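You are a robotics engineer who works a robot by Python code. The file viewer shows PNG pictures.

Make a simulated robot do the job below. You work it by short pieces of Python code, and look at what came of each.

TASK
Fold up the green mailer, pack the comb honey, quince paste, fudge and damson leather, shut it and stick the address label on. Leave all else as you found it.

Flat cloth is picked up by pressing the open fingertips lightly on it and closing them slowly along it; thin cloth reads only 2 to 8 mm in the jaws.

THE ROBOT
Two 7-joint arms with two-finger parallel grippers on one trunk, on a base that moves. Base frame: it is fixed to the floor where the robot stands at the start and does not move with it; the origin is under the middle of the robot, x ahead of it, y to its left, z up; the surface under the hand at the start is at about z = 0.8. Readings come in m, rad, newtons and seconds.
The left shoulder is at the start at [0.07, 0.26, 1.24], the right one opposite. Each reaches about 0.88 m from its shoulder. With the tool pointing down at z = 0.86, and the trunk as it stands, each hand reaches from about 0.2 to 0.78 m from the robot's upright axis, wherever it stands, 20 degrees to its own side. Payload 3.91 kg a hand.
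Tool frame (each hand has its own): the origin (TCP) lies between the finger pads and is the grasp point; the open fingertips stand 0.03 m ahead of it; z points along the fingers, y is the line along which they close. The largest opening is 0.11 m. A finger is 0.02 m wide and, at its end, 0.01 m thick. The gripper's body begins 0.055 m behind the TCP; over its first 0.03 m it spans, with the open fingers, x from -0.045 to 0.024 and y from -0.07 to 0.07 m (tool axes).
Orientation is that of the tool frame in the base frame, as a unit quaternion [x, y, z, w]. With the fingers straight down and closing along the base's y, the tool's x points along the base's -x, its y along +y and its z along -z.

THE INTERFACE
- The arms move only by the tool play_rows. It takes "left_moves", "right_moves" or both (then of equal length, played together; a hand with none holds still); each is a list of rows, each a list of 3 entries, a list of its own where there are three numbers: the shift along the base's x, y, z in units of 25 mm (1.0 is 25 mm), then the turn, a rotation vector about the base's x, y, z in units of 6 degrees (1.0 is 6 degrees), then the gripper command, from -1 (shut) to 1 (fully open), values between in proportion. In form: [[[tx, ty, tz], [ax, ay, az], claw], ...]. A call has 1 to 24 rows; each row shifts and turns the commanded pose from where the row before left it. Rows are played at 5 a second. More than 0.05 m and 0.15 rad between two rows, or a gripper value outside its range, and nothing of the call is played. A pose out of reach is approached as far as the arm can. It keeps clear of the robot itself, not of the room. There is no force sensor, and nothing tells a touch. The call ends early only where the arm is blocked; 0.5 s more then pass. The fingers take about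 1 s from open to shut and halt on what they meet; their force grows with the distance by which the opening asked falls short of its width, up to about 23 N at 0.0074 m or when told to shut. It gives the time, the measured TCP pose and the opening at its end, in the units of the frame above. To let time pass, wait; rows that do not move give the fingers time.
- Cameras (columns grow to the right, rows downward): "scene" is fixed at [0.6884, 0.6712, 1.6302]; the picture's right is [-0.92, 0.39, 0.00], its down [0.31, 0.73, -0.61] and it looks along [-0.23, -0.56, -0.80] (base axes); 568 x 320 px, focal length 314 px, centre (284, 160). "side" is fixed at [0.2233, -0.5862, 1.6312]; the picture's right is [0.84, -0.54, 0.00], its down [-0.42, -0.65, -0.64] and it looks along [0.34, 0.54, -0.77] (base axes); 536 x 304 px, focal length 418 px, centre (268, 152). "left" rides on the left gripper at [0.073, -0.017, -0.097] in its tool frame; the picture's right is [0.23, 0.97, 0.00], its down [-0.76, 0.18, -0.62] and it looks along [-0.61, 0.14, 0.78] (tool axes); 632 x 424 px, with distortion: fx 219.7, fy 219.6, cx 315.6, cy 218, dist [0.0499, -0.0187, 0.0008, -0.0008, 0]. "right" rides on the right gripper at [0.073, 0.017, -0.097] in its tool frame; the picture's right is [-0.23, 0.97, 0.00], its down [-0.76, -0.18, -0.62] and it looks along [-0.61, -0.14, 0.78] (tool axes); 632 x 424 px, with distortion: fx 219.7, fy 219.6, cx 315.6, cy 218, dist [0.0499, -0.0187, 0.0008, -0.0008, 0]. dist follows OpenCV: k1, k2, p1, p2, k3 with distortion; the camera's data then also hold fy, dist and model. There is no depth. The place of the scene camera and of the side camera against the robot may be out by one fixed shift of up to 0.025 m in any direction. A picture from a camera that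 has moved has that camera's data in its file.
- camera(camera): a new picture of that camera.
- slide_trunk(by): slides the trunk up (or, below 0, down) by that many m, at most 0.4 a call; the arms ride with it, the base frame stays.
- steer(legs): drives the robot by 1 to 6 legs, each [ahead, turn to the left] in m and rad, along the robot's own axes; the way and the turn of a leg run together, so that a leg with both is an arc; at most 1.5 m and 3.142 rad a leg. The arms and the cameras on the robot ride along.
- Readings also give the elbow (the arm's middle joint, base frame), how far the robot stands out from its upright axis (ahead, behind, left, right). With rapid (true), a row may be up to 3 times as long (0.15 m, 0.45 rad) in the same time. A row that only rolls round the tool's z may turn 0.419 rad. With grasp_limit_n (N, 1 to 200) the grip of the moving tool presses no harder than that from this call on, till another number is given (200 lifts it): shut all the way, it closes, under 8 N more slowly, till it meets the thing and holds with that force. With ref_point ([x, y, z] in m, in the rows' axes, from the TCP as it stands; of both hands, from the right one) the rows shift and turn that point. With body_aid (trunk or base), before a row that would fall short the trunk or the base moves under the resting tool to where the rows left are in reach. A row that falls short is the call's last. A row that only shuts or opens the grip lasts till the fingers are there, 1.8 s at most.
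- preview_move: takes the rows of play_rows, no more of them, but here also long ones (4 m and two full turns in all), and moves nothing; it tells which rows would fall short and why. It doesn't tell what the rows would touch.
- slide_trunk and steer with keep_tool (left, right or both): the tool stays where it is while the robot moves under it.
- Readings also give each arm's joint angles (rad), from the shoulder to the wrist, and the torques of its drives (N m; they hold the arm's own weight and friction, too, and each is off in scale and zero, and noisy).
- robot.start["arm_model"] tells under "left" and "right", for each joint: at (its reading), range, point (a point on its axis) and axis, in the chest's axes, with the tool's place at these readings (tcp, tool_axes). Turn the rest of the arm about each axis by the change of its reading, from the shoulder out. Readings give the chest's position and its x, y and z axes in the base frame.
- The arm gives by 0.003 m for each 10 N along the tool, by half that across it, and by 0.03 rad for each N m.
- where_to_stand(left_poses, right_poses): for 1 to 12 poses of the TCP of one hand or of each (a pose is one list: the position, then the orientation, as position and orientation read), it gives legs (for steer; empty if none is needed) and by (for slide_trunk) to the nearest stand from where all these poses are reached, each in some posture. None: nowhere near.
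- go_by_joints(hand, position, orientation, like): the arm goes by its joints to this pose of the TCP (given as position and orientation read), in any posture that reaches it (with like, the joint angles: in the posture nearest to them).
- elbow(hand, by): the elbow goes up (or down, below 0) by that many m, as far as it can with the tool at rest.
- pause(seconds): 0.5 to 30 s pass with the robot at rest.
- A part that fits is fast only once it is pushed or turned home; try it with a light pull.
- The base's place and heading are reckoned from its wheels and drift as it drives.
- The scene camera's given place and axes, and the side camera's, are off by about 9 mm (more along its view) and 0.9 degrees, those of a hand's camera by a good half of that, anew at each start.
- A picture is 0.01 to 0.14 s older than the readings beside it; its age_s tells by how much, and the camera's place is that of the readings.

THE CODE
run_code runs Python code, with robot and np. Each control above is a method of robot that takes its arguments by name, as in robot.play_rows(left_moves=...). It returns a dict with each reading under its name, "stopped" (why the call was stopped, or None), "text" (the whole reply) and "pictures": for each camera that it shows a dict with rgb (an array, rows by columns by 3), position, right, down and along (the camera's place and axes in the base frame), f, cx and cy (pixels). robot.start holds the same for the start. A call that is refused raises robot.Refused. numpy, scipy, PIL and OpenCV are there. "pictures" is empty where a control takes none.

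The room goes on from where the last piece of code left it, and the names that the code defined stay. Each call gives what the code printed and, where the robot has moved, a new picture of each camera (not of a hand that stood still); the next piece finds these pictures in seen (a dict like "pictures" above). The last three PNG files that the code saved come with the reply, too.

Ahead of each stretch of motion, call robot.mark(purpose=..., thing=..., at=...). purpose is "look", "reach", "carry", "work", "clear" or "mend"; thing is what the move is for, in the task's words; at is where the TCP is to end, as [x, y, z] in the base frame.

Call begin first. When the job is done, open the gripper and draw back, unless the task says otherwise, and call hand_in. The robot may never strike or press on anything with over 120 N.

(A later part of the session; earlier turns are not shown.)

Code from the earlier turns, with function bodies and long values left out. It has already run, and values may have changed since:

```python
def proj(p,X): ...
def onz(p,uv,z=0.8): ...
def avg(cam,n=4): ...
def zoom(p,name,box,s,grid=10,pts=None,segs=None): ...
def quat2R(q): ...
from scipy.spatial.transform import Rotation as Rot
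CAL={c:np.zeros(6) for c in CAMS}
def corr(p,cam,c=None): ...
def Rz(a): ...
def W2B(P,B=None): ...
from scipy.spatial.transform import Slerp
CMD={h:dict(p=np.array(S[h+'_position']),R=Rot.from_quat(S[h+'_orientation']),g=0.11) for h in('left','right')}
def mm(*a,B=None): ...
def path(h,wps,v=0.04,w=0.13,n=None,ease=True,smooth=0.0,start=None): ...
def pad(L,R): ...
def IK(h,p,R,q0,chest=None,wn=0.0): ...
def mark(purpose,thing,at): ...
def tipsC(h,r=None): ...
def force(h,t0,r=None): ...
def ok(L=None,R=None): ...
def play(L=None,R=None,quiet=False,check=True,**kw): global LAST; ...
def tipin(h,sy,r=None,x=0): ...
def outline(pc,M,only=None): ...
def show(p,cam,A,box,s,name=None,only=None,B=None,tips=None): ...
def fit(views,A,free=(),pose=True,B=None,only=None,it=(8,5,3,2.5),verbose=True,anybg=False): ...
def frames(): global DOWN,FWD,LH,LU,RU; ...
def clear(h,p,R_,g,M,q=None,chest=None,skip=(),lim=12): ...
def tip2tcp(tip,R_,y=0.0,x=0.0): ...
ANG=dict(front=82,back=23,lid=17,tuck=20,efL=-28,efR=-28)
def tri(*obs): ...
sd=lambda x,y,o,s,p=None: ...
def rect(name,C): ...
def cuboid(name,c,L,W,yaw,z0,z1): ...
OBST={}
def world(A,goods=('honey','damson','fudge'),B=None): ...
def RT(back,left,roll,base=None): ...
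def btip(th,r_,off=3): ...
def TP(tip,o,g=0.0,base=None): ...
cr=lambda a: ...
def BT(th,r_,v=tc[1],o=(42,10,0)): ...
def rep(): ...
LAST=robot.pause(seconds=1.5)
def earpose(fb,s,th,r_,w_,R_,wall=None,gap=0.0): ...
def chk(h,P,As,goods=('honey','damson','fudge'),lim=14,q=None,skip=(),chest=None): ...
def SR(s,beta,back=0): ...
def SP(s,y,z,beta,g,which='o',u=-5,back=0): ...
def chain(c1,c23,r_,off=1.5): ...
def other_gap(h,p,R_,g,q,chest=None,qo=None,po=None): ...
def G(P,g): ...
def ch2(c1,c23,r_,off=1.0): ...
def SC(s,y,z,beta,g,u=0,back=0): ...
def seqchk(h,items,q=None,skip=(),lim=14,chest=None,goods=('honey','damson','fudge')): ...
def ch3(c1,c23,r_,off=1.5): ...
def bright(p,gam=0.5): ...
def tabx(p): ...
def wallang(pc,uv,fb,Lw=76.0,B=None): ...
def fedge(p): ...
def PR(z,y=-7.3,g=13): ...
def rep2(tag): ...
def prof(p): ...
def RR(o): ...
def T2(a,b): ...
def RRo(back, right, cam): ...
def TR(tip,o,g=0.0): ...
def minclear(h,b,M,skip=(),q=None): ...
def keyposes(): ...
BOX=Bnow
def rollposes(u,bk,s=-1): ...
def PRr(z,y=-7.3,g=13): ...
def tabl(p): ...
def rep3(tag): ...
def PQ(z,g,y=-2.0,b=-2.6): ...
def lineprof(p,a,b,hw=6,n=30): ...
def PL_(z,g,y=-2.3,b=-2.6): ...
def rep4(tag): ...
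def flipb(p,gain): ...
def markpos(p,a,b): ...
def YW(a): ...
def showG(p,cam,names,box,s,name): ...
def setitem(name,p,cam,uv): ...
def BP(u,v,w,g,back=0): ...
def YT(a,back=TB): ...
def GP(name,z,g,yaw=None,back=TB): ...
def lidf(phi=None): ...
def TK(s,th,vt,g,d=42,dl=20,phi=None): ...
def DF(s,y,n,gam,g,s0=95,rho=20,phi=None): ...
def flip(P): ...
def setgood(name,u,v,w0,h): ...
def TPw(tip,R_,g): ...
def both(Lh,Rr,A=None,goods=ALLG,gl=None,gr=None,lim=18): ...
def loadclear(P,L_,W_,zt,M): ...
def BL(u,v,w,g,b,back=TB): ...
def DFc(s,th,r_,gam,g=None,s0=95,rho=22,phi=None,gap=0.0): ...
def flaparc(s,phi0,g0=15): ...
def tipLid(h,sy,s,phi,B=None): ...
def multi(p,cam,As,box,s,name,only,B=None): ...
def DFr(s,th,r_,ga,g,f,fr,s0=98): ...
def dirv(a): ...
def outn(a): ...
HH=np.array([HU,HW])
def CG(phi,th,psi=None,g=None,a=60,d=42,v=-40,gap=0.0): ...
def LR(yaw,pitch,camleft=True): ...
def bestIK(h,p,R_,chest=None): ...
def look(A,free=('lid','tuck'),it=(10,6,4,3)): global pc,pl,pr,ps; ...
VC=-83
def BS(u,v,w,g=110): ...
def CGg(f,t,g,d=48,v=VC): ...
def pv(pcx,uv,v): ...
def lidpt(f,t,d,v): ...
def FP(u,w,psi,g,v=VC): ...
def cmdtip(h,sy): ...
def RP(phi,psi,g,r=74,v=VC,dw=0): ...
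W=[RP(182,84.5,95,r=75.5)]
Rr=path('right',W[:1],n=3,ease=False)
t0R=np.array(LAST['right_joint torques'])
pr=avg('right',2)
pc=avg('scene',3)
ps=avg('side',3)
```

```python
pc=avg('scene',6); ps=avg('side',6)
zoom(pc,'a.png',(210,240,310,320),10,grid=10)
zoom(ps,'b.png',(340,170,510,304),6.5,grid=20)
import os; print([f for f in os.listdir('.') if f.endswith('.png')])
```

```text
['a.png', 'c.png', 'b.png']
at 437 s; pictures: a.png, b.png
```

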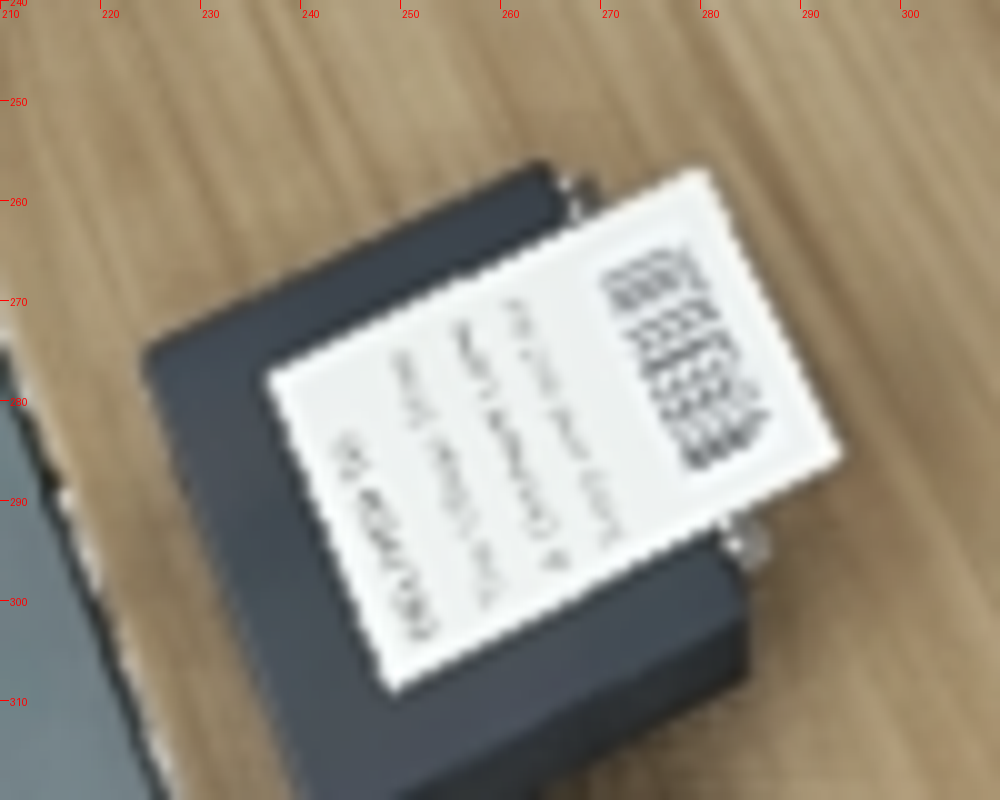

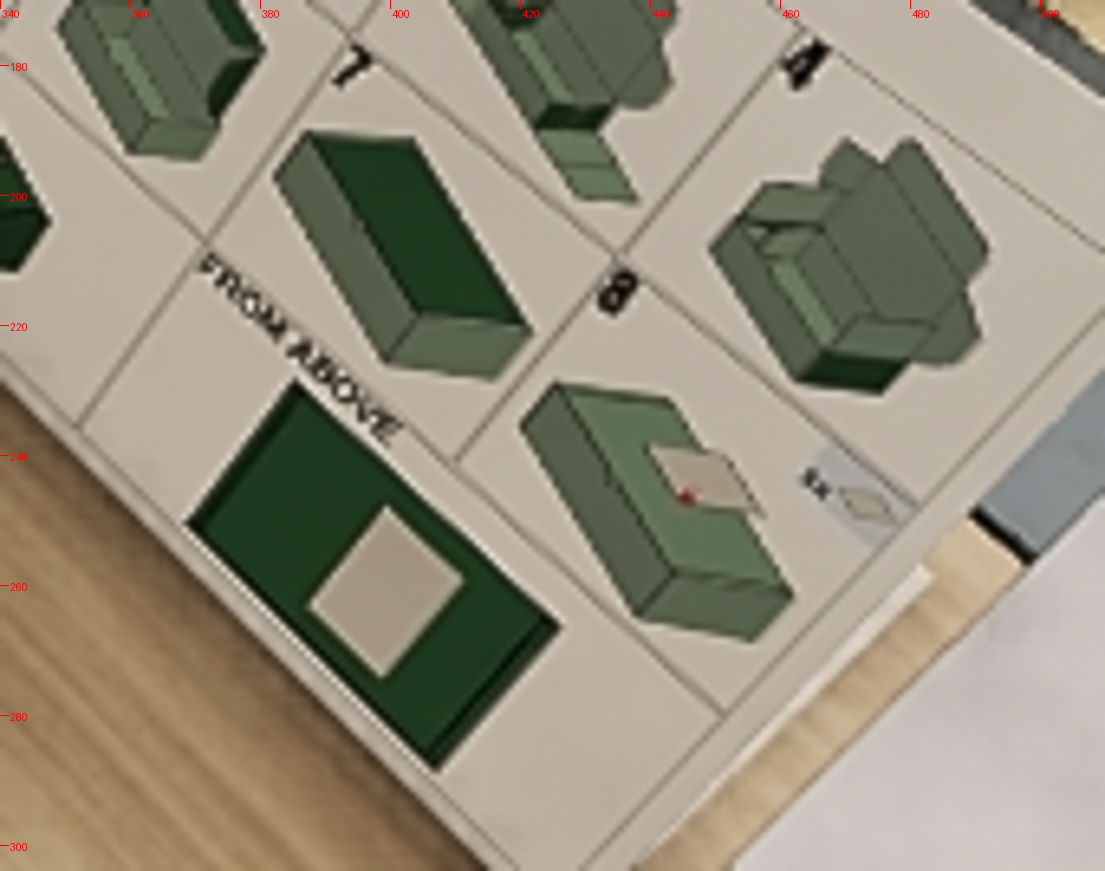

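```python
LBN=np.array([0.5967,0.4666,0.877]); LBY=4.4
CL=dict(ANG,lid=90,tuck=90); 
def lab_poses(ry,pitch,dep=18,lat=0,hw=86,camleft=True):
    # fingertip centre 'dep' mm in from the label's near edge, 'lat' mm to the left of its middle
    Rp=LR(LBY+ry,pitch,camleft); tip=LBN+Rz(np.radians(LBY))@np.array([dep,lat,0])/1000
    Rq=LR(np.degrees(BOX['a'])+ry,pitch,camleft); tq=mm(-57.5+dep,-19+lat,hw+6)
    return (tip2tcp(tip,Rp),Rp),(tip2tcp(tq,Rq),Rq)
ch=np.array(LAST['chest position'])
for cl in (True,False):
  for ry in (-15,-25,-35,-45,-55):
    for pitch in (10,20):
        (p1,R1),(p2,R2)=lab_poses(ry,pitch,lat=0 if ry>-40 else 10,camleft=cl)
        q1,e1,m1,el1=bestIK('left',p1,R1,ch); q2,e2,m2,el2=IK('left',p2,R2,q1,ch)
        print(cl,ry,pitch,'pick',q1.round(2),round(m1,2),round(e1*1000),'place',q2.round(2),round(m2,2),round(e2*1000),el2.round(2),clear('left',p1,R1,0.03,world(CL,()),q1,ch,lim=15)[:3],clear('left',p2,R2,0.0,world(CL,()),q2,ch,lim=15)[:3])
```

```text
True -15 10 pick [ 0.05  0.77 -0.33  1.39  0.04  0.15 -0.8 ] 1.12 0 place [-0.47  0.24 -0.94  2.08  0.82 -0.02 -1.76] 0.44 0 [-0.08  0.33  0.96] [(9, 'f-', 'label3'), (11, 'f-', 'label'), (15, 'f+', 'label')] [(2, 'f-', 'lid'), (5, 'f-', 'tuck'), (8, 'f-', 'front')]
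True -15 20 pick [ 0.06  0.81 -0.26  1.49 -0.16 -0.07 -0.77] 1.03 0 place [-0.48  0.2  -0.92  2.2   0.86 -0.28 -1.9 ] 0.32 0 [-0.09  0.31  0.96] [(6, 'f-', 'label3'), (8, 'f-', 'label'), (14, 'f+', 'label')] [(6, 'f-', 'lid'), (11, 'f-', 'tuck'), (13, 'f+', 'lid')]
True -25 10 pick [ 0.13  0.84 -0.4   1.27 -0.07  0.36 -0.78] 1.23 0 place [-0.39  0.41 -1.    2.12  0.75 -0.09 -1.66] 0.4 0 [-0.05  0.39  0.97] [(9, 'f-', 'label3'), (11, 'f-', 'label'), (15, 'f+', 'label')] [(2, 'f-', 'lid'), (5, 'f-', 'tuck'), (8, 'f-', 'front')]
True -25 20 pick [ 0.13  0.87 -0.31  1.37 -0.29  0.15 -0.79] 1.15 0 place [-0.4   0.37 -0.97  2.24  0.77 -0.36 -1.77] 0.28 0 [-0.06  0.37  0.97] [(5, 'f-', 'label3'), (7, 'f-', 'label'), (14, 'f+', 'label')] [(6, 'f-', 'lid'), (11, 'f-', 'tuck'), (13, 'f+', 'lid')]
True -35 10 pick [ 0.29  0.91 -0.66  1.11 -0.04  0.61 -0.7 ] 1.08 0 place [-0.27  0.58 -1.1   2.13  0.69 -0.12 -1.52] 0.38 0 [-0.01  0.44  0.98] [(8, 'f-', 'label3'), (10, 'f-', 'label'), (13, 'f-', 'label2')] [(2, 'f-', 'lid'), (3, 'cam', 'efL'), (3, 'cam', 'front')]
True -35 20 pick [ 0.33  0.99 -0.67  1.23 -0.2   0.41 -0.69] 1.19 0 place [-0.28  0.56 -1.06  2.25  0.68 -0.41 -1.6 ] 0.26 0 [-0.01  0.44  0.98] [(4, 'f-', 'label3'), (5, 'f-', 'label'), (11, 'f-', 'label2')] [(6, 'f-', 'lid'), (11, 'f-', 'tuck'), (13, 'f+', 'lid')]
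True -45 10 pick [ 0.51  0.92 -0.95  0.85 -0.    0.91 -0.63] 0.82 0 place [-0.1   0.76 -1.25  2.14  0.65 -0.09 -1.36] 0.38 0 [0.05 0.5  1.01] [(8, 'f-', 'label3'), (8, 'f-', 'label2'), (10, 'f-', 'label')] [(0, 'body', 'front'), (1, 'cam', 'oL'), (1, 'cam', 'efL')]
True -45 20 pick [ 0.59  1.02 -1.07  1.02 -0.1   0.72 -0.62] 0.98 0 place [-0.07  0.78 -1.25  2.26  0.62 -0.38 -1.39] 0.26 0 [0.06 0.5  1.01] [(3, 'f-', 'label3'), (3, 'f-', 'label2'), (4, 'f-', 'label')] [(3, 'body', 'front'), (6, 'f-', 'lid'), (12, 'body', 'lid')]
True -55 10 pick [ 0.71  0.8  -1.2   0.48  0.    1.26 -0.61] 0.45 0 place [ 0.12  0.88 -1.45  2.11  0.59 -0.04 -1.21] 0.4 0 [0.1  0.53 1.04] [(8, 'f-', 'label3'), (8, 'f-', 'label2'), (9, 'f-', 'label')] [(0, 'body', 'tuck'), (0, 'body', 'front'), (1, 'cam', 'oL')]
True -55 20 pick [ 0.79  0.95 -1.4   0.76  0.02  1.01 -0.53] 0.73 0 place [ 0.21  0.91 -1.52  2.23  0.56 -0.31 -1.21] 0.28 0 [0.13 0.54 1.05] [(2, 'f-', 'label3'), (2, 'f-', 'label2'), (4, 'f-', 'label')] [(0, 'body', 'lid'), (0, 'body', 'front'), (0, 'body', 'tuck')]
False -15 10 pick [ 0.02  0.56  0.09  1.38 -0.35  0.11  2.06] 0.95 0 place [-0.47  0.24 -0.94  2.08  0.82 -0.02  1.38] 0.44 0 [-0.08  0.33  0.96] [(9, 'f+', 'label3'), (11, 'f+', 'label'), (15, 'f-', 'label')] [(2, 'f+', 'lid'), (5, 'f+', 'tuck'), (8, 'f+', 'front')]
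False -15 20 pick [ 0.04  0.57  0.14  1.46 -0.49 -0.13  2.11] 0.89 0 place [-0.48  0.2  -0.92  2.2   0.86 -0.28  1.24] 0.32 0 [-0.09  0.31  0.96] [(6, 'f+', 'label3'), (8, 'f+', 'label'), (14, 'f-', 'label')] [(6, 'f+', 'lid'), (11, 'f+', 'tuck'), (13, 'f-', 'lid')]
False -25 10 pick [ 0.09  0.66  0.01  1.24 -0.48  0.31  2.06] 0.94 0 place [-0.39  0.41 -1.    2.12  0.75 -0.09  1.48] 0.4 0 [-0.05  0.39  0.97] [(9, 'f+', 'label3'), (11, 'f+', 'label'), (15, 'f-', 'label')] [(2, 'f+', 'lid'), (5, 'f+', 'tuck'), (8, 'f+', 'front')]
False -25 20 pick [ 0.11  0.7   0.03  1.33 -0.59  0.08  2.13] 0.87 0 place [-0.4   0.37 -0.97  2.24  0.77 -0.36  1.37] 0.28 0 [-0.06  0.37  0.97] [(5, 'f+', 'label3'), (7, 'f+', 'label'), (14, 'f-', 'label')] [(6, 'f+', 'lid'), (11, 'f+', 'tuck'), (13, 'f-', 'lid')]
False -35 10 pick [ 0.23  0.78 -0.21  1.06 -0.54  0.55  2.08] 0.93 0 place [-0.38  0.52 -0.92  2.14  0.53 -0.11  1.59] 0.38 0 [-0.04  0.43  0.98] [(8, 'f+', 'label3'), (10, 'f+', 'label'), (13, 'f+', 'label2')] [(2, 'f+', 'lid'), (6, 'f+', 'tuck'), (7, 'body', 'front')]
False -35 20 pick [ 0.23  0.84 -0.23  1.18 -0.59  0.34  2.16] 0.84 0 place [-0.36  0.52 -0.92  2.26  0.55 -0.4   1.53] 0.26 0 [-0.03  0.42  0.98] [(4, 'f+', 'label3'), (5, 'f+', 'label'), (11, 'f+', 'label2')] [(6, 'f+', 'lid'), (11, 'f+', 'tuck'), (13, 'f-', 'lid')]
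False -45 10 pick [ 0.48  0.87 -0.65  0.8  -0.46  0.9   2.15] 0.76 0 place [-0.29  0.69 -0.96  2.14  0.42 -0.08  1.75] 0.37 0 [-0.    0.48  1.01] [(8, 'f+', 'label3'), (8, 'f+', 'label2'), (10, 'f+', 'label')] [(0, 'body', 'front'), (2, 'f+', 'lid'), (6, 'body', 'lid')]
False -45 20 pick [ 0.48  0.92 -0.59  0.93 -0.62  0.65  2.13] 0.85 0 place [-0.29  0.69 -0.9   2.26  0.34 -0.37  1.74] 0.25 0 [-0.    0.48  1.  ] [(3, 'f+', 'label3'), (3, 'f+', 'label2'), (4, 'f+', 'label')] [(3, 'body', 'front'), (6, 'f+', 'lid'), (12, 'body', 'lid')]
False -55 10 pick [ 0.73  0.8  -1.16  0.47 -0.15  1.27  2.4 ] 0.43 0 place [-0.35  0.69 -0.67  2.12  0.02 -0.01  1.84] 0.39 0 [-0.01  0.49  1.01] [(8, 'f+', 'label3'), (8, 'f+', 'label2'), (9, 'f+', 'label')] [(0, 'body', 'tuck'), (0, 'body', 'front'), (1, 'body', 'lid')]
False -55 20 pick [ 0.77  0.91 -1.14  0.7  -0.44  1.01  2.24] 0.66 0 place [-0.13  0.83 -1.    2.23  0.22 -0.3   1.91] 0.28 0 [0.05 0.52 1.03] [(2, 'f+', 'label3'), (2, 'f+', 'label2'), (4, 'f+', 'label')] [(0, 'body', 'lid'), (0, 'body', 'front'), (0, 'body', 'tuck')]
at 437 s; pictures: none, as the robot has not moved
```

```python
LAST=robot.pause(seconds=2.0)
Pup=FP(-86,104,87,95)
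mark('clear','green mailer lid',Pup[0])
play(None,path('right',[Pup],n=3,ease=False))
print(tipin('right',1),tipin('right',-1))
pr=avg('right',2); pc=avg('scene',3); ps=avg('side',3)
a1,b1=fit([('side',ps),('scene',pc),('right',pr)],CL,free=[],only=['oR','oL','back','front'],it=(6,4,3))
show(pr,'right',CL,(110,0,632,330),2.3,'a.png',only=['lid','front','oR'],tips='right',B=b1)
zoom(pc,'b.png',(250,70,390,200),6,grid=20)
zoom(ps,'c.png',(90,50,260,240),4.5,grid=20)
```

```text
every row is in reach
t 439.6
left B [101.  -36.8  88.8] errB [-1.  -0.   1.1] rot [ 0.85 -0.11 -0.12] w 109.8 q [ 1.5   0.12 -2.08  1.37 -1.11  0.32 -0.18] elb [0.45 0.28 1.26]
right B [-36.7 -82.2 131. ] errB [ 0.3  0.8 -0.5] rot [-0.1  -0.64 -0.48] w 95.6 q [ 1.59 -0.18 -2.02  1.84 -1.12 -0.06  1.88] elb [ 0.43 -0.16  1.3 ]
[-85.70217129 -81.82480384 102.99456221] [  9.81320248 -82.64008443  99.05645463]
n [76, 106, 29] rms 0.77 dx [ 0.7 -0.7 -0.2] sd [0.3 0.1 0.1] {'front': 85.5, 'back': np.float64(90.1), 'lid': 90, 'tuck': 90, 'efL': 90, 'efR': 90, 'dL': 91, 'dR': 93, 'ebL': 90, 'ebR': 90, 'oL': 90, 'iL': 180, 'oR': 90, 'iR': 180} [0.3786 0.1194 0.8   ] 7.32
at 440 s; pictures: scene, right, side, a.png, b.png, c.png
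```

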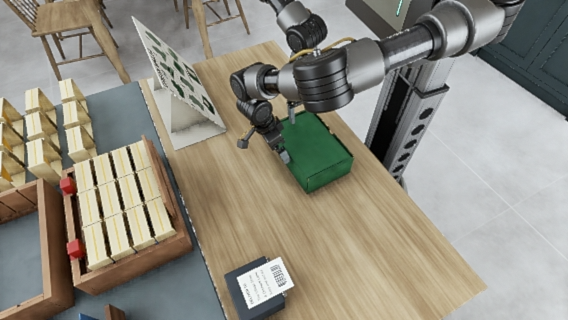

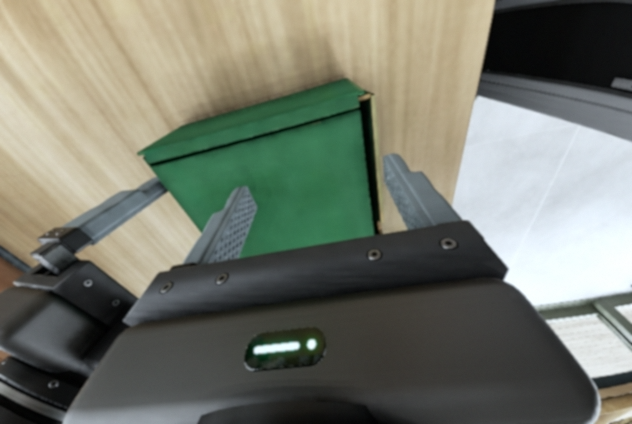

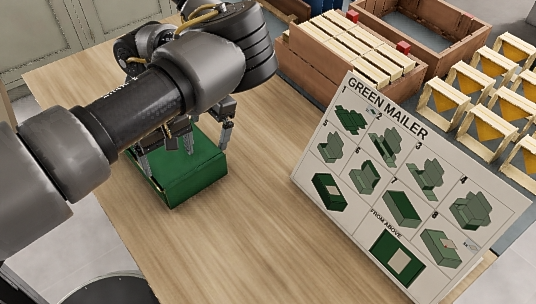

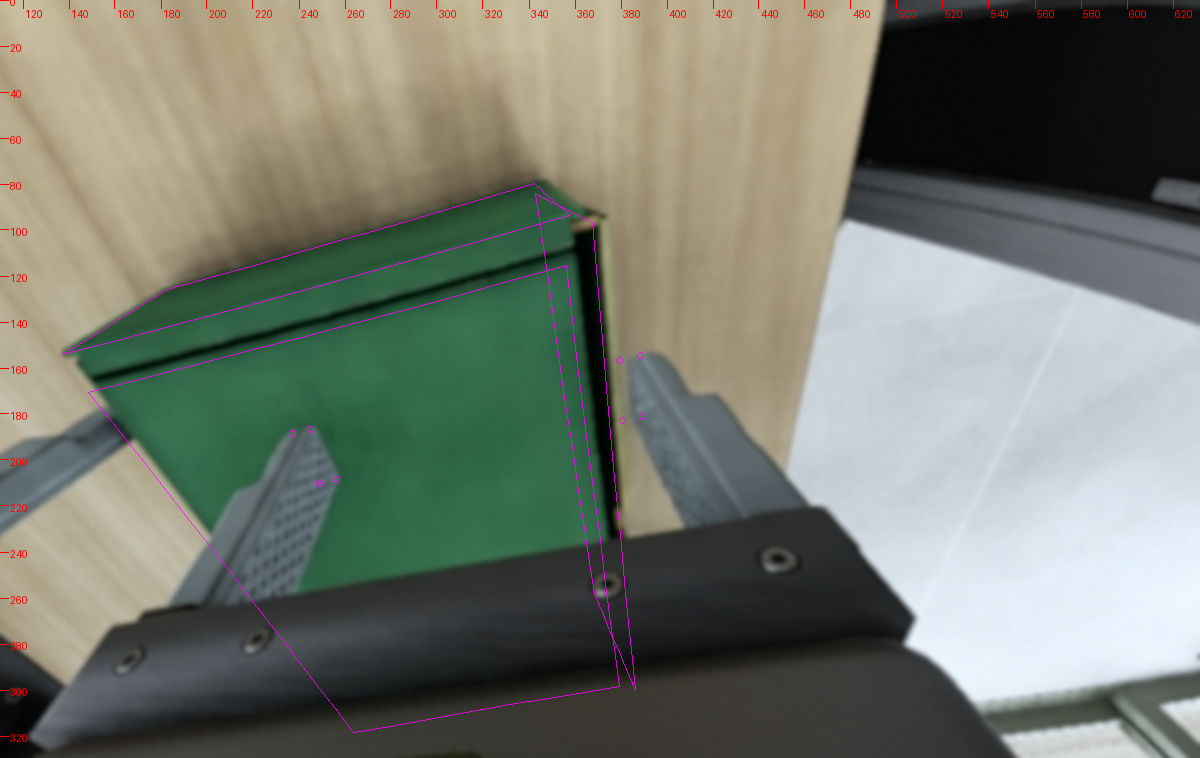

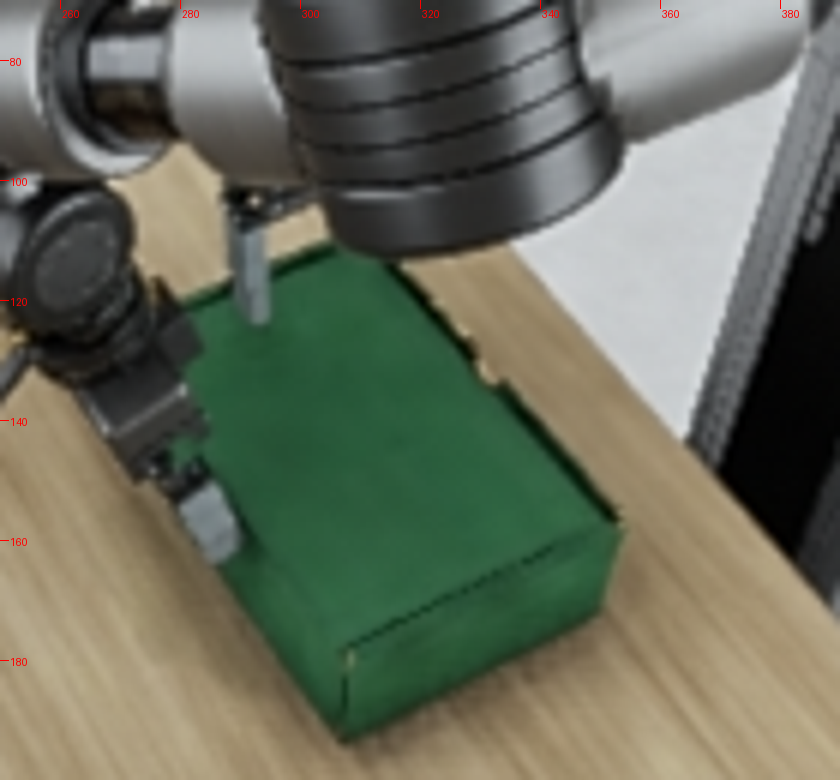

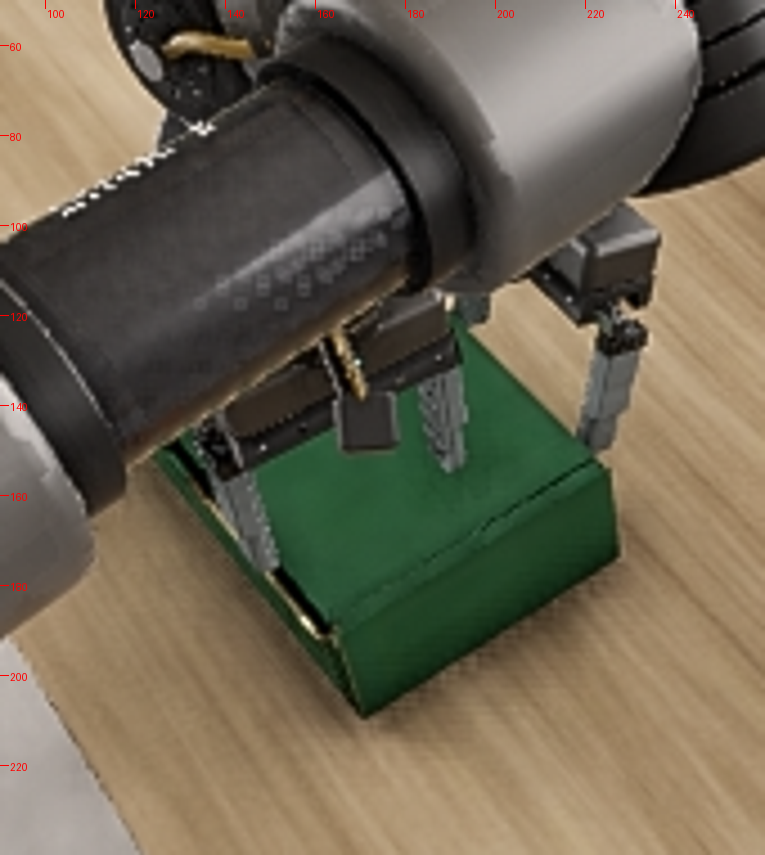

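```python
BOX=b1; frames(); ANG=dict(CL)
R0L=Rot.from_matrix(np.array([[0,1.,0],[0,0,1.],[1.,0,0]]).T)
def RL(yaw,pitch,ry=-25): return Rot.from_euler('z',yaw,degrees=True)*Rot.from_euler('y',pitch,degrees=True)*Rot.from_euler('z',ry,degrees=True)*R0L
def LP(a,l,h,pitch,g,ry=-25):
    R_=RL(LBY,pitch,ry); tip=LBN+Rz(np.radians(LBY))@np.array([a,l,h])/1000
    return (tip2tcp(tip,R_),R_,g/1000)
c=CMD['left']
w0=(c['p']+Rz(BOX['a'])@np.array([0.012,0.012,0.055]),c['R'],0.11)
wv=LP(-75,10,85,35,45)
wp=LP(-25,12,2,6,30)
wk=LP(16,0,2,5,30)
mid=Slerp([0,1],Rot.concatenate([c['R'],wv[1]]))(0.5)
wm=(np.array([0.49,0.29,1.02]),mid,0.08)
Lh=path('left',[w0,wm,wv],smooth=1.0)
L2=path('left',[wp,wk],start=wv,smooth=0.5)
print(len(Lh),len(L2))
q=LAST['left_joint angles']; ch=np.array(LAST['chest position'])
for i,P_ in enumerate(Lh+L2):
    q,e,m,el=IK('left',P_[0],P_[1],q,ch)
    print(i,P_[0].round(3),q.round(2),round(e*1000),'gap',other_gap('left',*P_,q,ch),clear('left',*P_,world(ANG,()),q,ch,lim=22)[:4])
ok(Lh+L2)
```

```text
16 6
0 [0.487 0.101 0.906] [ 1.57  0.13 -2.14  1.41 -1.05  0.37 -0.14] 0 gap 32 [(6, 'f-', 'lid'), (6, 'f-', 'back'), (6, 'f+', 'back'), (6, 'f+', 'lid')]
1 [0.492 0.116 0.935] [ 1.64  0.17 -2.15  1.47 -1.05  0.41 -0.13] 0 gap 35 []
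2 [0.494 0.137 0.954] [ 1.67  0.3  -2.1   1.6  -1.01  0.33 -0.04] 0 gap 56 []
3 [0.493 0.164 0.966] [ 1.68  0.44 -2.06  1.72 -0.98  0.25  0.01] 0 gap 86 []
4 [0.492 0.19  0.977] [ 1.68  0.58 -2.02  1.81 -0.95  0.17  0.05] 0 gap 112 []
5 [0.492 0.217 0.989] [ 1.67  0.71 -1.98  1.89 -0.93  0.11  0.08] 0 gap 133 []
6 [0.491 0.244 1.   ] [ 1.66  0.85 -1.94  1.96 -0.9   0.06  0.09] 0 gap 158 []
7 [0.491 0.27  1.011] [ 1.64  0.97 -1.89  2.01 -0.87  0.01  0.1 ] 0 gap 179 []
8 [0.491 0.297 1.015] [ 1.58  1.09 -1.82  2.03 -0.83 -0.02  0.08] 0 gap 201 []
9 [0.491 0.326 1.012] [ 1.46  1.2  -1.71  2.04 -0.77 -0.06  0.04] 0 gap 227 []
10 [0.493 0.354 1.006] [ 1.27  1.29 -1.56  2.03 -0.68 -0.07 -0.01] 0 gap 254 []
11 [0.494 0.382 1.   ] [ 0.99  1.36 -1.31  2.   -0.58 -0.08 -0.05] 0 gap 281 []
12 [0.495 0.411 0.993] [ 0.58  1.39 -0.93  1.97 -0.48 -0.07 -0.08] 0 gap 307 []
13 [0.496 0.439 0.987] [ 0.21  1.4  -0.62  1.93 -0.35 -0.04 -0.1 ] 0 gap 310 []
14 [0.497 0.468 0.981] [ 0.09  1.43 -0.62  1.88 -0.15 -0.01 -0.07] 0 gap 312 []
15 [0.498 0.482 0.978] [ 0.14  1.45 -0.74  1.86 -0.02  0.01 -0.04] 0 gap 312 []
16 [0.504 0.482 0.965] [ 0.22  1.42 -0.88  1.81  0.09  0.02 -0.1 ] 0 gap 311 []
17 [0.515 0.484 0.941] [ 0.22  1.32 -0.96  1.7   0.27  0.09 -0.21] 0 gap 307 []
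18 [0.527 0.485 0.917] [ 0.11  1.18 -0.82  1.56  0.33  0.2  -0.34] 0 gap 303 []
19 [0.538 0.487 0.892] [ 0.06  1.01 -0.67  1.4   0.31  0.36 -0.49] 0 gap 297 []
20 [0.565 0.482 0.882] [ 0.1   0.88 -0.55  1.26  0.19  0.46 -0.62] 0 gap 289 [(11, 'f-', 'label3'), (13, 'f-', 'label'), (17, 'f+', 'label'), (17, 'f+', 'label3')]
21 [0.585 0.478 0.881] [ 0.16  0.84 -0.54  1.21  0.13  0.47 -0.66] 0 gap 286 [(10, 'f-', 'label3'), (12, 'f-', 'label'), (17, 'f+', 'label'), (17, 'f-', 'disp3')]
every row is in reach
at 440 s; pictures: scene, side
```

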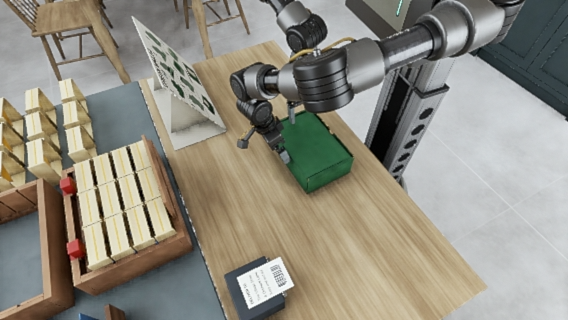

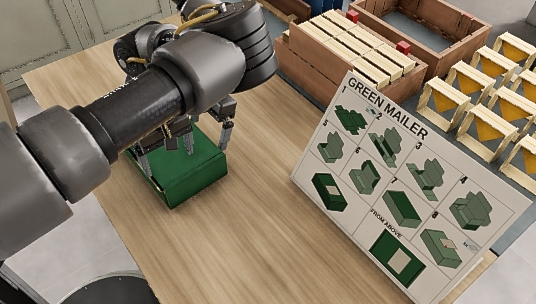

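```python
wm=(np.array([0.485,0.29,0.995]),mid,0.08)
wv=LP(-80,10,70,33,45)
Lh=path('left',[w0,wm,wv],smooth=1.0)
mark('reach','address label',wk[0])
play(Lh)
pl=avg('left',3); pc=avg('scene',4); ps=avg('side',3)
plv=pl
plc=corr(pl,'left')
zoom(pl,'a.png',(140,0,560,280),2.8,grid=20,segs=outline(plc,{k:OBST[k] for k in('label','disp')},None))
zoom(pc,'b.png',(200,60,400,320),4,grid=20)
zoom(ps,'c.png',(90,50,260,240),4.5,grid=20)
```

```text
every row is in reach
t 443.6
left B [158.4 345.3 162. ] errB [-0.7  0.9  0.2] rot [0.21 0.56 0.27] w 45.0 q [ 1.05  1.46 -1.86  1.84  0.23  0.   -0.02] elb [0.13 0.63 1.26]
right B [-37.  -81.6 130.7] errB [ 0.4  0.9 -0.8] rot [-0.18 -0.55 -0.57] w 95.6 q [ 1.59 -0.18 -2.02  1.84 -1.12 -0.06  1.88] elb [ 0.43 -0.16  1.3 ]
at 444 s; pictures: scene, left, side, a.png, b.png, c.png
```

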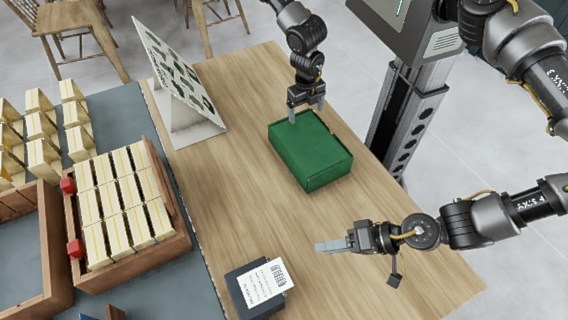

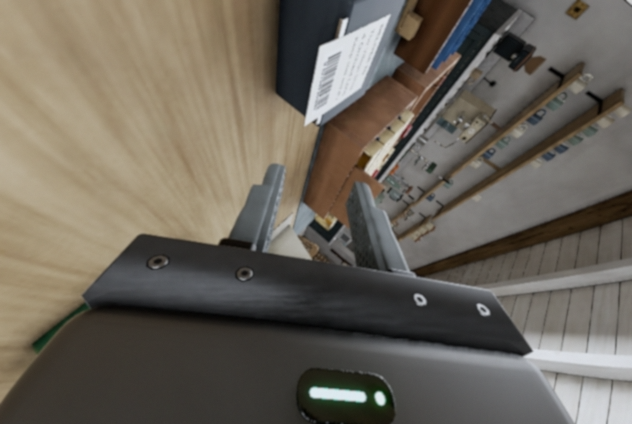

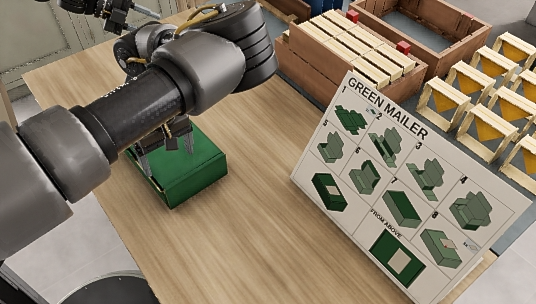

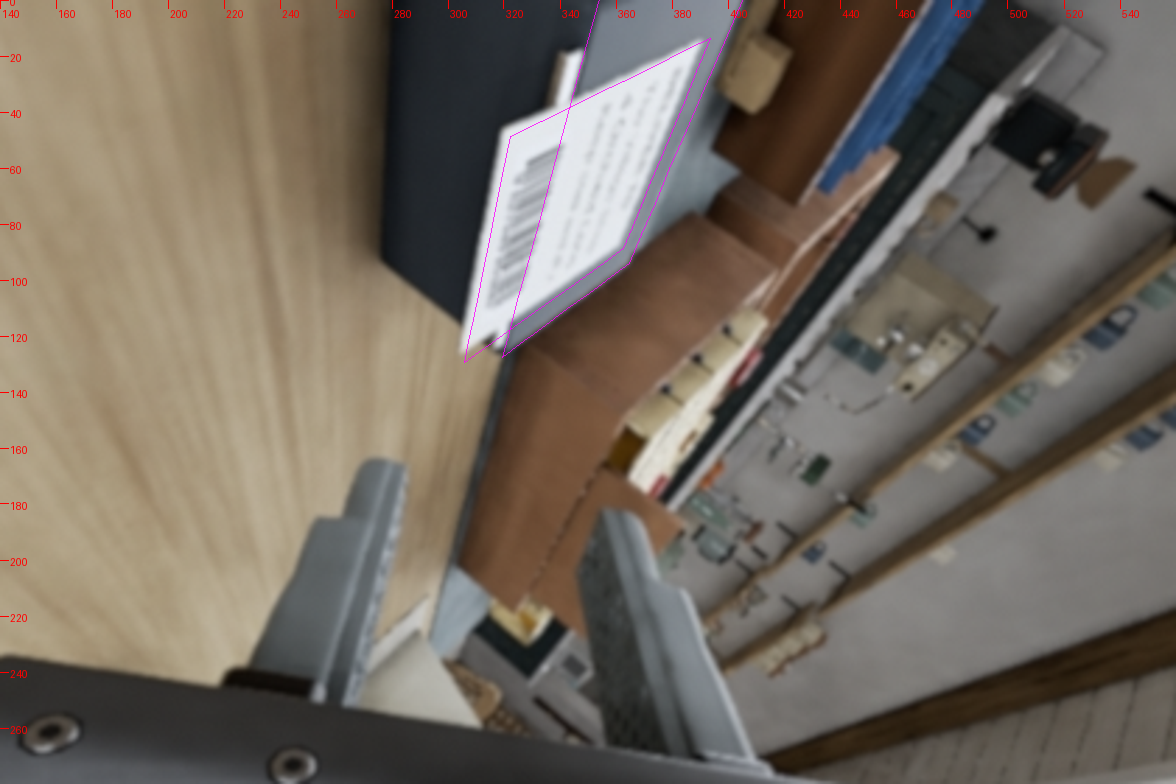

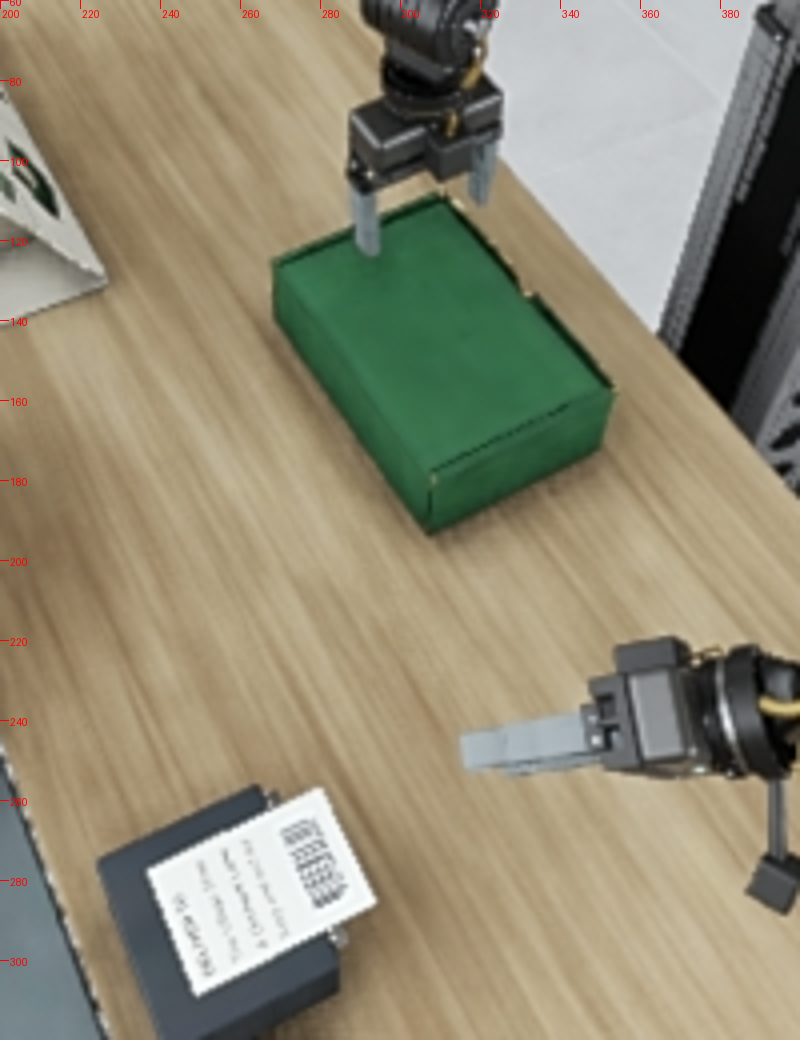

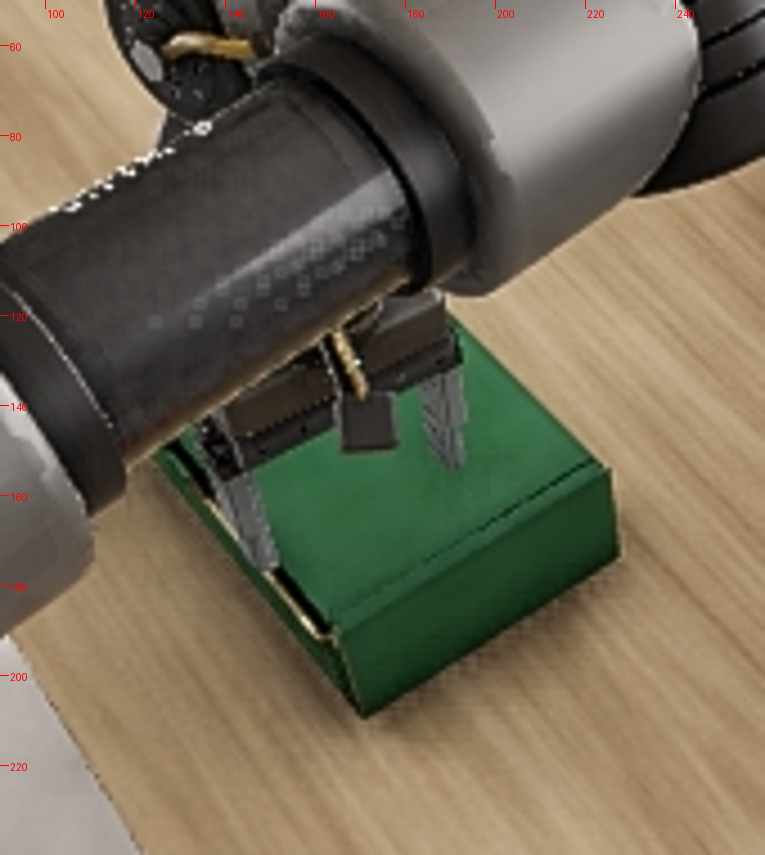

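```python
Lc={'nl':((319.3,46.1),(294.6,285.5)),'nr':((304.6,126.1),(280.6,256.6)),'fl':((392.1,13.6),(249.4,309.4)),'fr':((362.5,87.1),(236.5,277.2))}
LT={}
for k,(a,b) in Lc.items():
    X,e=tri(('left',plv,a),('scene',pc,b)); LT[k]=X; print(k,X.round(4),round(e,1))
print(np.linalg.norm(LT['nl']-LT['nr']),np.linalg.norm(LT['nl']-LT['fl']),np.linalg.norm(LT['nr']-LT['fr']))
zoom(plv,'a.png',(270,0,410,140),7.5,grid=10)
print(CAL)
```

```text
nl [0.5941 0.5047 0.8736] 0.4
nr [0.5996 0.4292 0.8744] 1.1
fl [0.7089 0.5132 0.8752] 0.2
fr [0.7155 0.4361 0.8755] 1.5
0.07572080214467566 0.11515788431452036 0.11616750107858854
{'scene': array([ 0.00165453, -0.00249533, -0.01638599, -0.01942104, -0.0066333 , -0.00371874]), 'side': array([-0.00326482, -0.01251173,  0.0059181 , -0.00091192, -0.00364043, -0.00171228]), 'left': array([-0.00073816,  0.00059178, -0.00051068, -0.0001969 , -0.00674536, -0.00478074]), 'right': array([ 0.00172502,  0.00502501, -0.01148028,  0.00828731, -0.00686435,  0.005745  ])}
at 444 s; pictures: a.png
```

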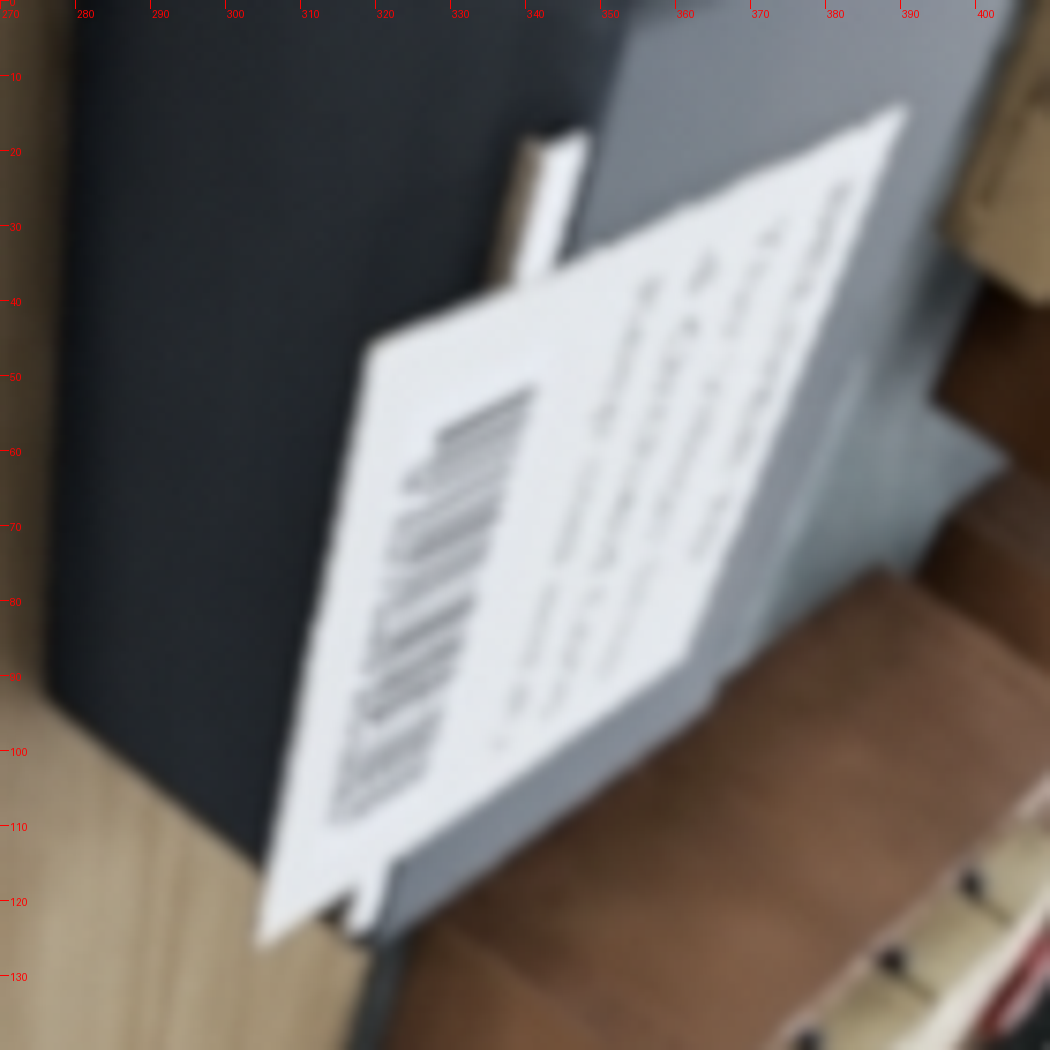

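```python
LBN=(LT['nl']+LT['nr'])/2; d=(LT['fl']+LT['fr'])/2-LBN; LBY=np.degrees(np.arctan2(d[1],d[0])); print(LBN,LBY)
toL=lambda X:((X-LBN)@Rz(np.radians(LBY))*1000).round(1)
for a,b in (((344,18.5),(284.3,294.5)),((318.5,124),(267.5,258.5))):
    X,e=tri(('left',plv,a),('scene',pc,b)); print(toL(X),e)
plc=corr(plv,'left')
for uv in ((276.3,92.5),(279,20)): print('base',toL(onz(plc,uv,0.8)))
for uv in ((353.5,2),(321,125)): print('top',toL(onz(plc,uv,0.8735)))
for z in (0.866,0.869): print('rod front',[toL(onz(plc,uv,z)) for uv in ((339.5,19),(335,38))])
```

```text
[0.59683573 0.466925   0.87403686] 3.8460656142148864
[30.6 46.3 -2.7] 2.034726164692347
[ 30.2 -49.6  -0.4] 0.5917473607304562
base [ 36.4 -58.2 -74. ]
base [ 35.2  16.  -74. ]
top [34.2 58.7 -0.5]
top [ 37.3 -55.7  -0.5]
rod front [array([33. , 45.5, -8. ]), array([33.2, 32.4, -8. ])]
rod front [array([27.8, 47.7, -5. ]), array([28. , 34.9, -5. ])]
at 444 s; pictures: none, as the robot has not moved
```

```python
OBST['label']=np.array([LT['nr'],LT['fr'],LT['fl'],LT['nl']])
OBST['rod']=np.array([LBN+Rz(np.radians(LBY))@np.array(x)/1000 for x in ((27,-50,0),(27,48,0),(27,48,-8),(27,-50,-8))])
M_={k:v for k,v in world(ANG,()).items() if k not in('label0','label1','label2','label3')}
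wp=LP(-28,14,9,7,36); wk=LP(16.5,0,6,4.5,36)
Lh=path('left',[wp,wk],v=0.025,smooth=0.6)
q=LAST['left_joint angles']; ch=np.array(LAST['chest position'])
for i,P_ in enumerate(Lh):
    q,e,m,el=IK('left',P_[0],P_[1],q,ch,wn=0.002)
    print(i,toL(P_[0]+P_[1].apply([0,0,.03])),q.round(2),round(e*1000),clear('left',*P_,M_,q,ch,lim=25)[:5])
ok(Lh)
```

```text
0 [-73.3   9.6  64.7] [ 0.97  1.42 -1.85  1.79  0.36  0.02 -0.05] 0 []
1 [-59.8  10.9  48.4] [ 0.85  1.33 -1.83  1.67  0.57  0.06 -0.1 ] 0 []
2 [-46.5  12.1  32.2] [ 0.73  1.24 -1.79  1.52  0.74  0.12 -0.12] 0 []
3 [-33.3  13.2  16.6] [ 0.61  1.12 -1.7   1.33  0.88  0.19 -0.12] 0 []
4 [-15.9  10.1   8.4] [ 0.56  1.04 -1.61  1.2   0.91  0.26 -0.11] 0 [(17, 'f-', 'label')]
5 [5.7 3.4 6.7] [ 0.55  0.98 -1.55  1.12  0.87  0.29 -0.12] 0 [(11, 'f-', 'label'), (19, 'f-', 'rod'), (23, 'J6', 'table'), (24, 'f+', 'label'), (24, 'body', 'table')]
6 [16.5  0.   6. ] [ 0.55  0.95 -1.5   1.08  0.84  0.32 -0.13] 0 [(9, 'f-', 'rod'), (11, 'f-', 'label'), (16, 'f-', 'disp3'), (20, 'f-', 'disp'), (20, 'J6', 'table')]
every row is in reach
at 444 s; pictures: scene, side
```

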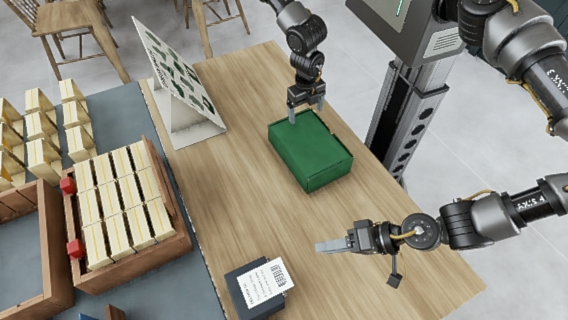

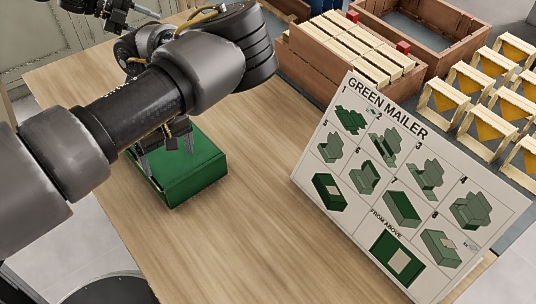

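```python
mark('reach','address label',wk[0])
play(Lh)
print(toL(np.array(LAST['left_position'])+quat2R(LAST['left_orientation'])@np.array([0,0,.03])))
pl=avg('left',3); pc=avg('scene',4)
plc=corr(pl,'left')
zoom(pl,'a.png',(200,0,460,280),3.8,grid=20,segs=outline(plc,{k:OBST[k] for k in('label','rod')},None),pts=proj(plc,tipsC('left')))
zoom(pc,'b.png',(210,220,420,320),5.5,grid=20)
```

```text
every row is in reach
t 445.6
left B [249.5 331.4  84.1] errB [-1.4  1.2  1.9] rot [0.12 0.62 0.11] w 35.9 q [ 0.68  0.97 -1.78  1.1   0.97  0.21 -0.03] elb [0.22 0.55 1.11]
right B [-36.7 -81.5 131.1] errB [ 0.7  1.  -0.4] rot [-0.18 -0.55 -0.57] w 95.6 q [ 1.61 -0.18 -2.    1.86 -1.13 -0.04  1.89] elb [ 0.43 -0.16  1.3 ]
[15.1  1.2  7.6]
at 446 s; pictures: scene, left, side, a.png, b.png
```

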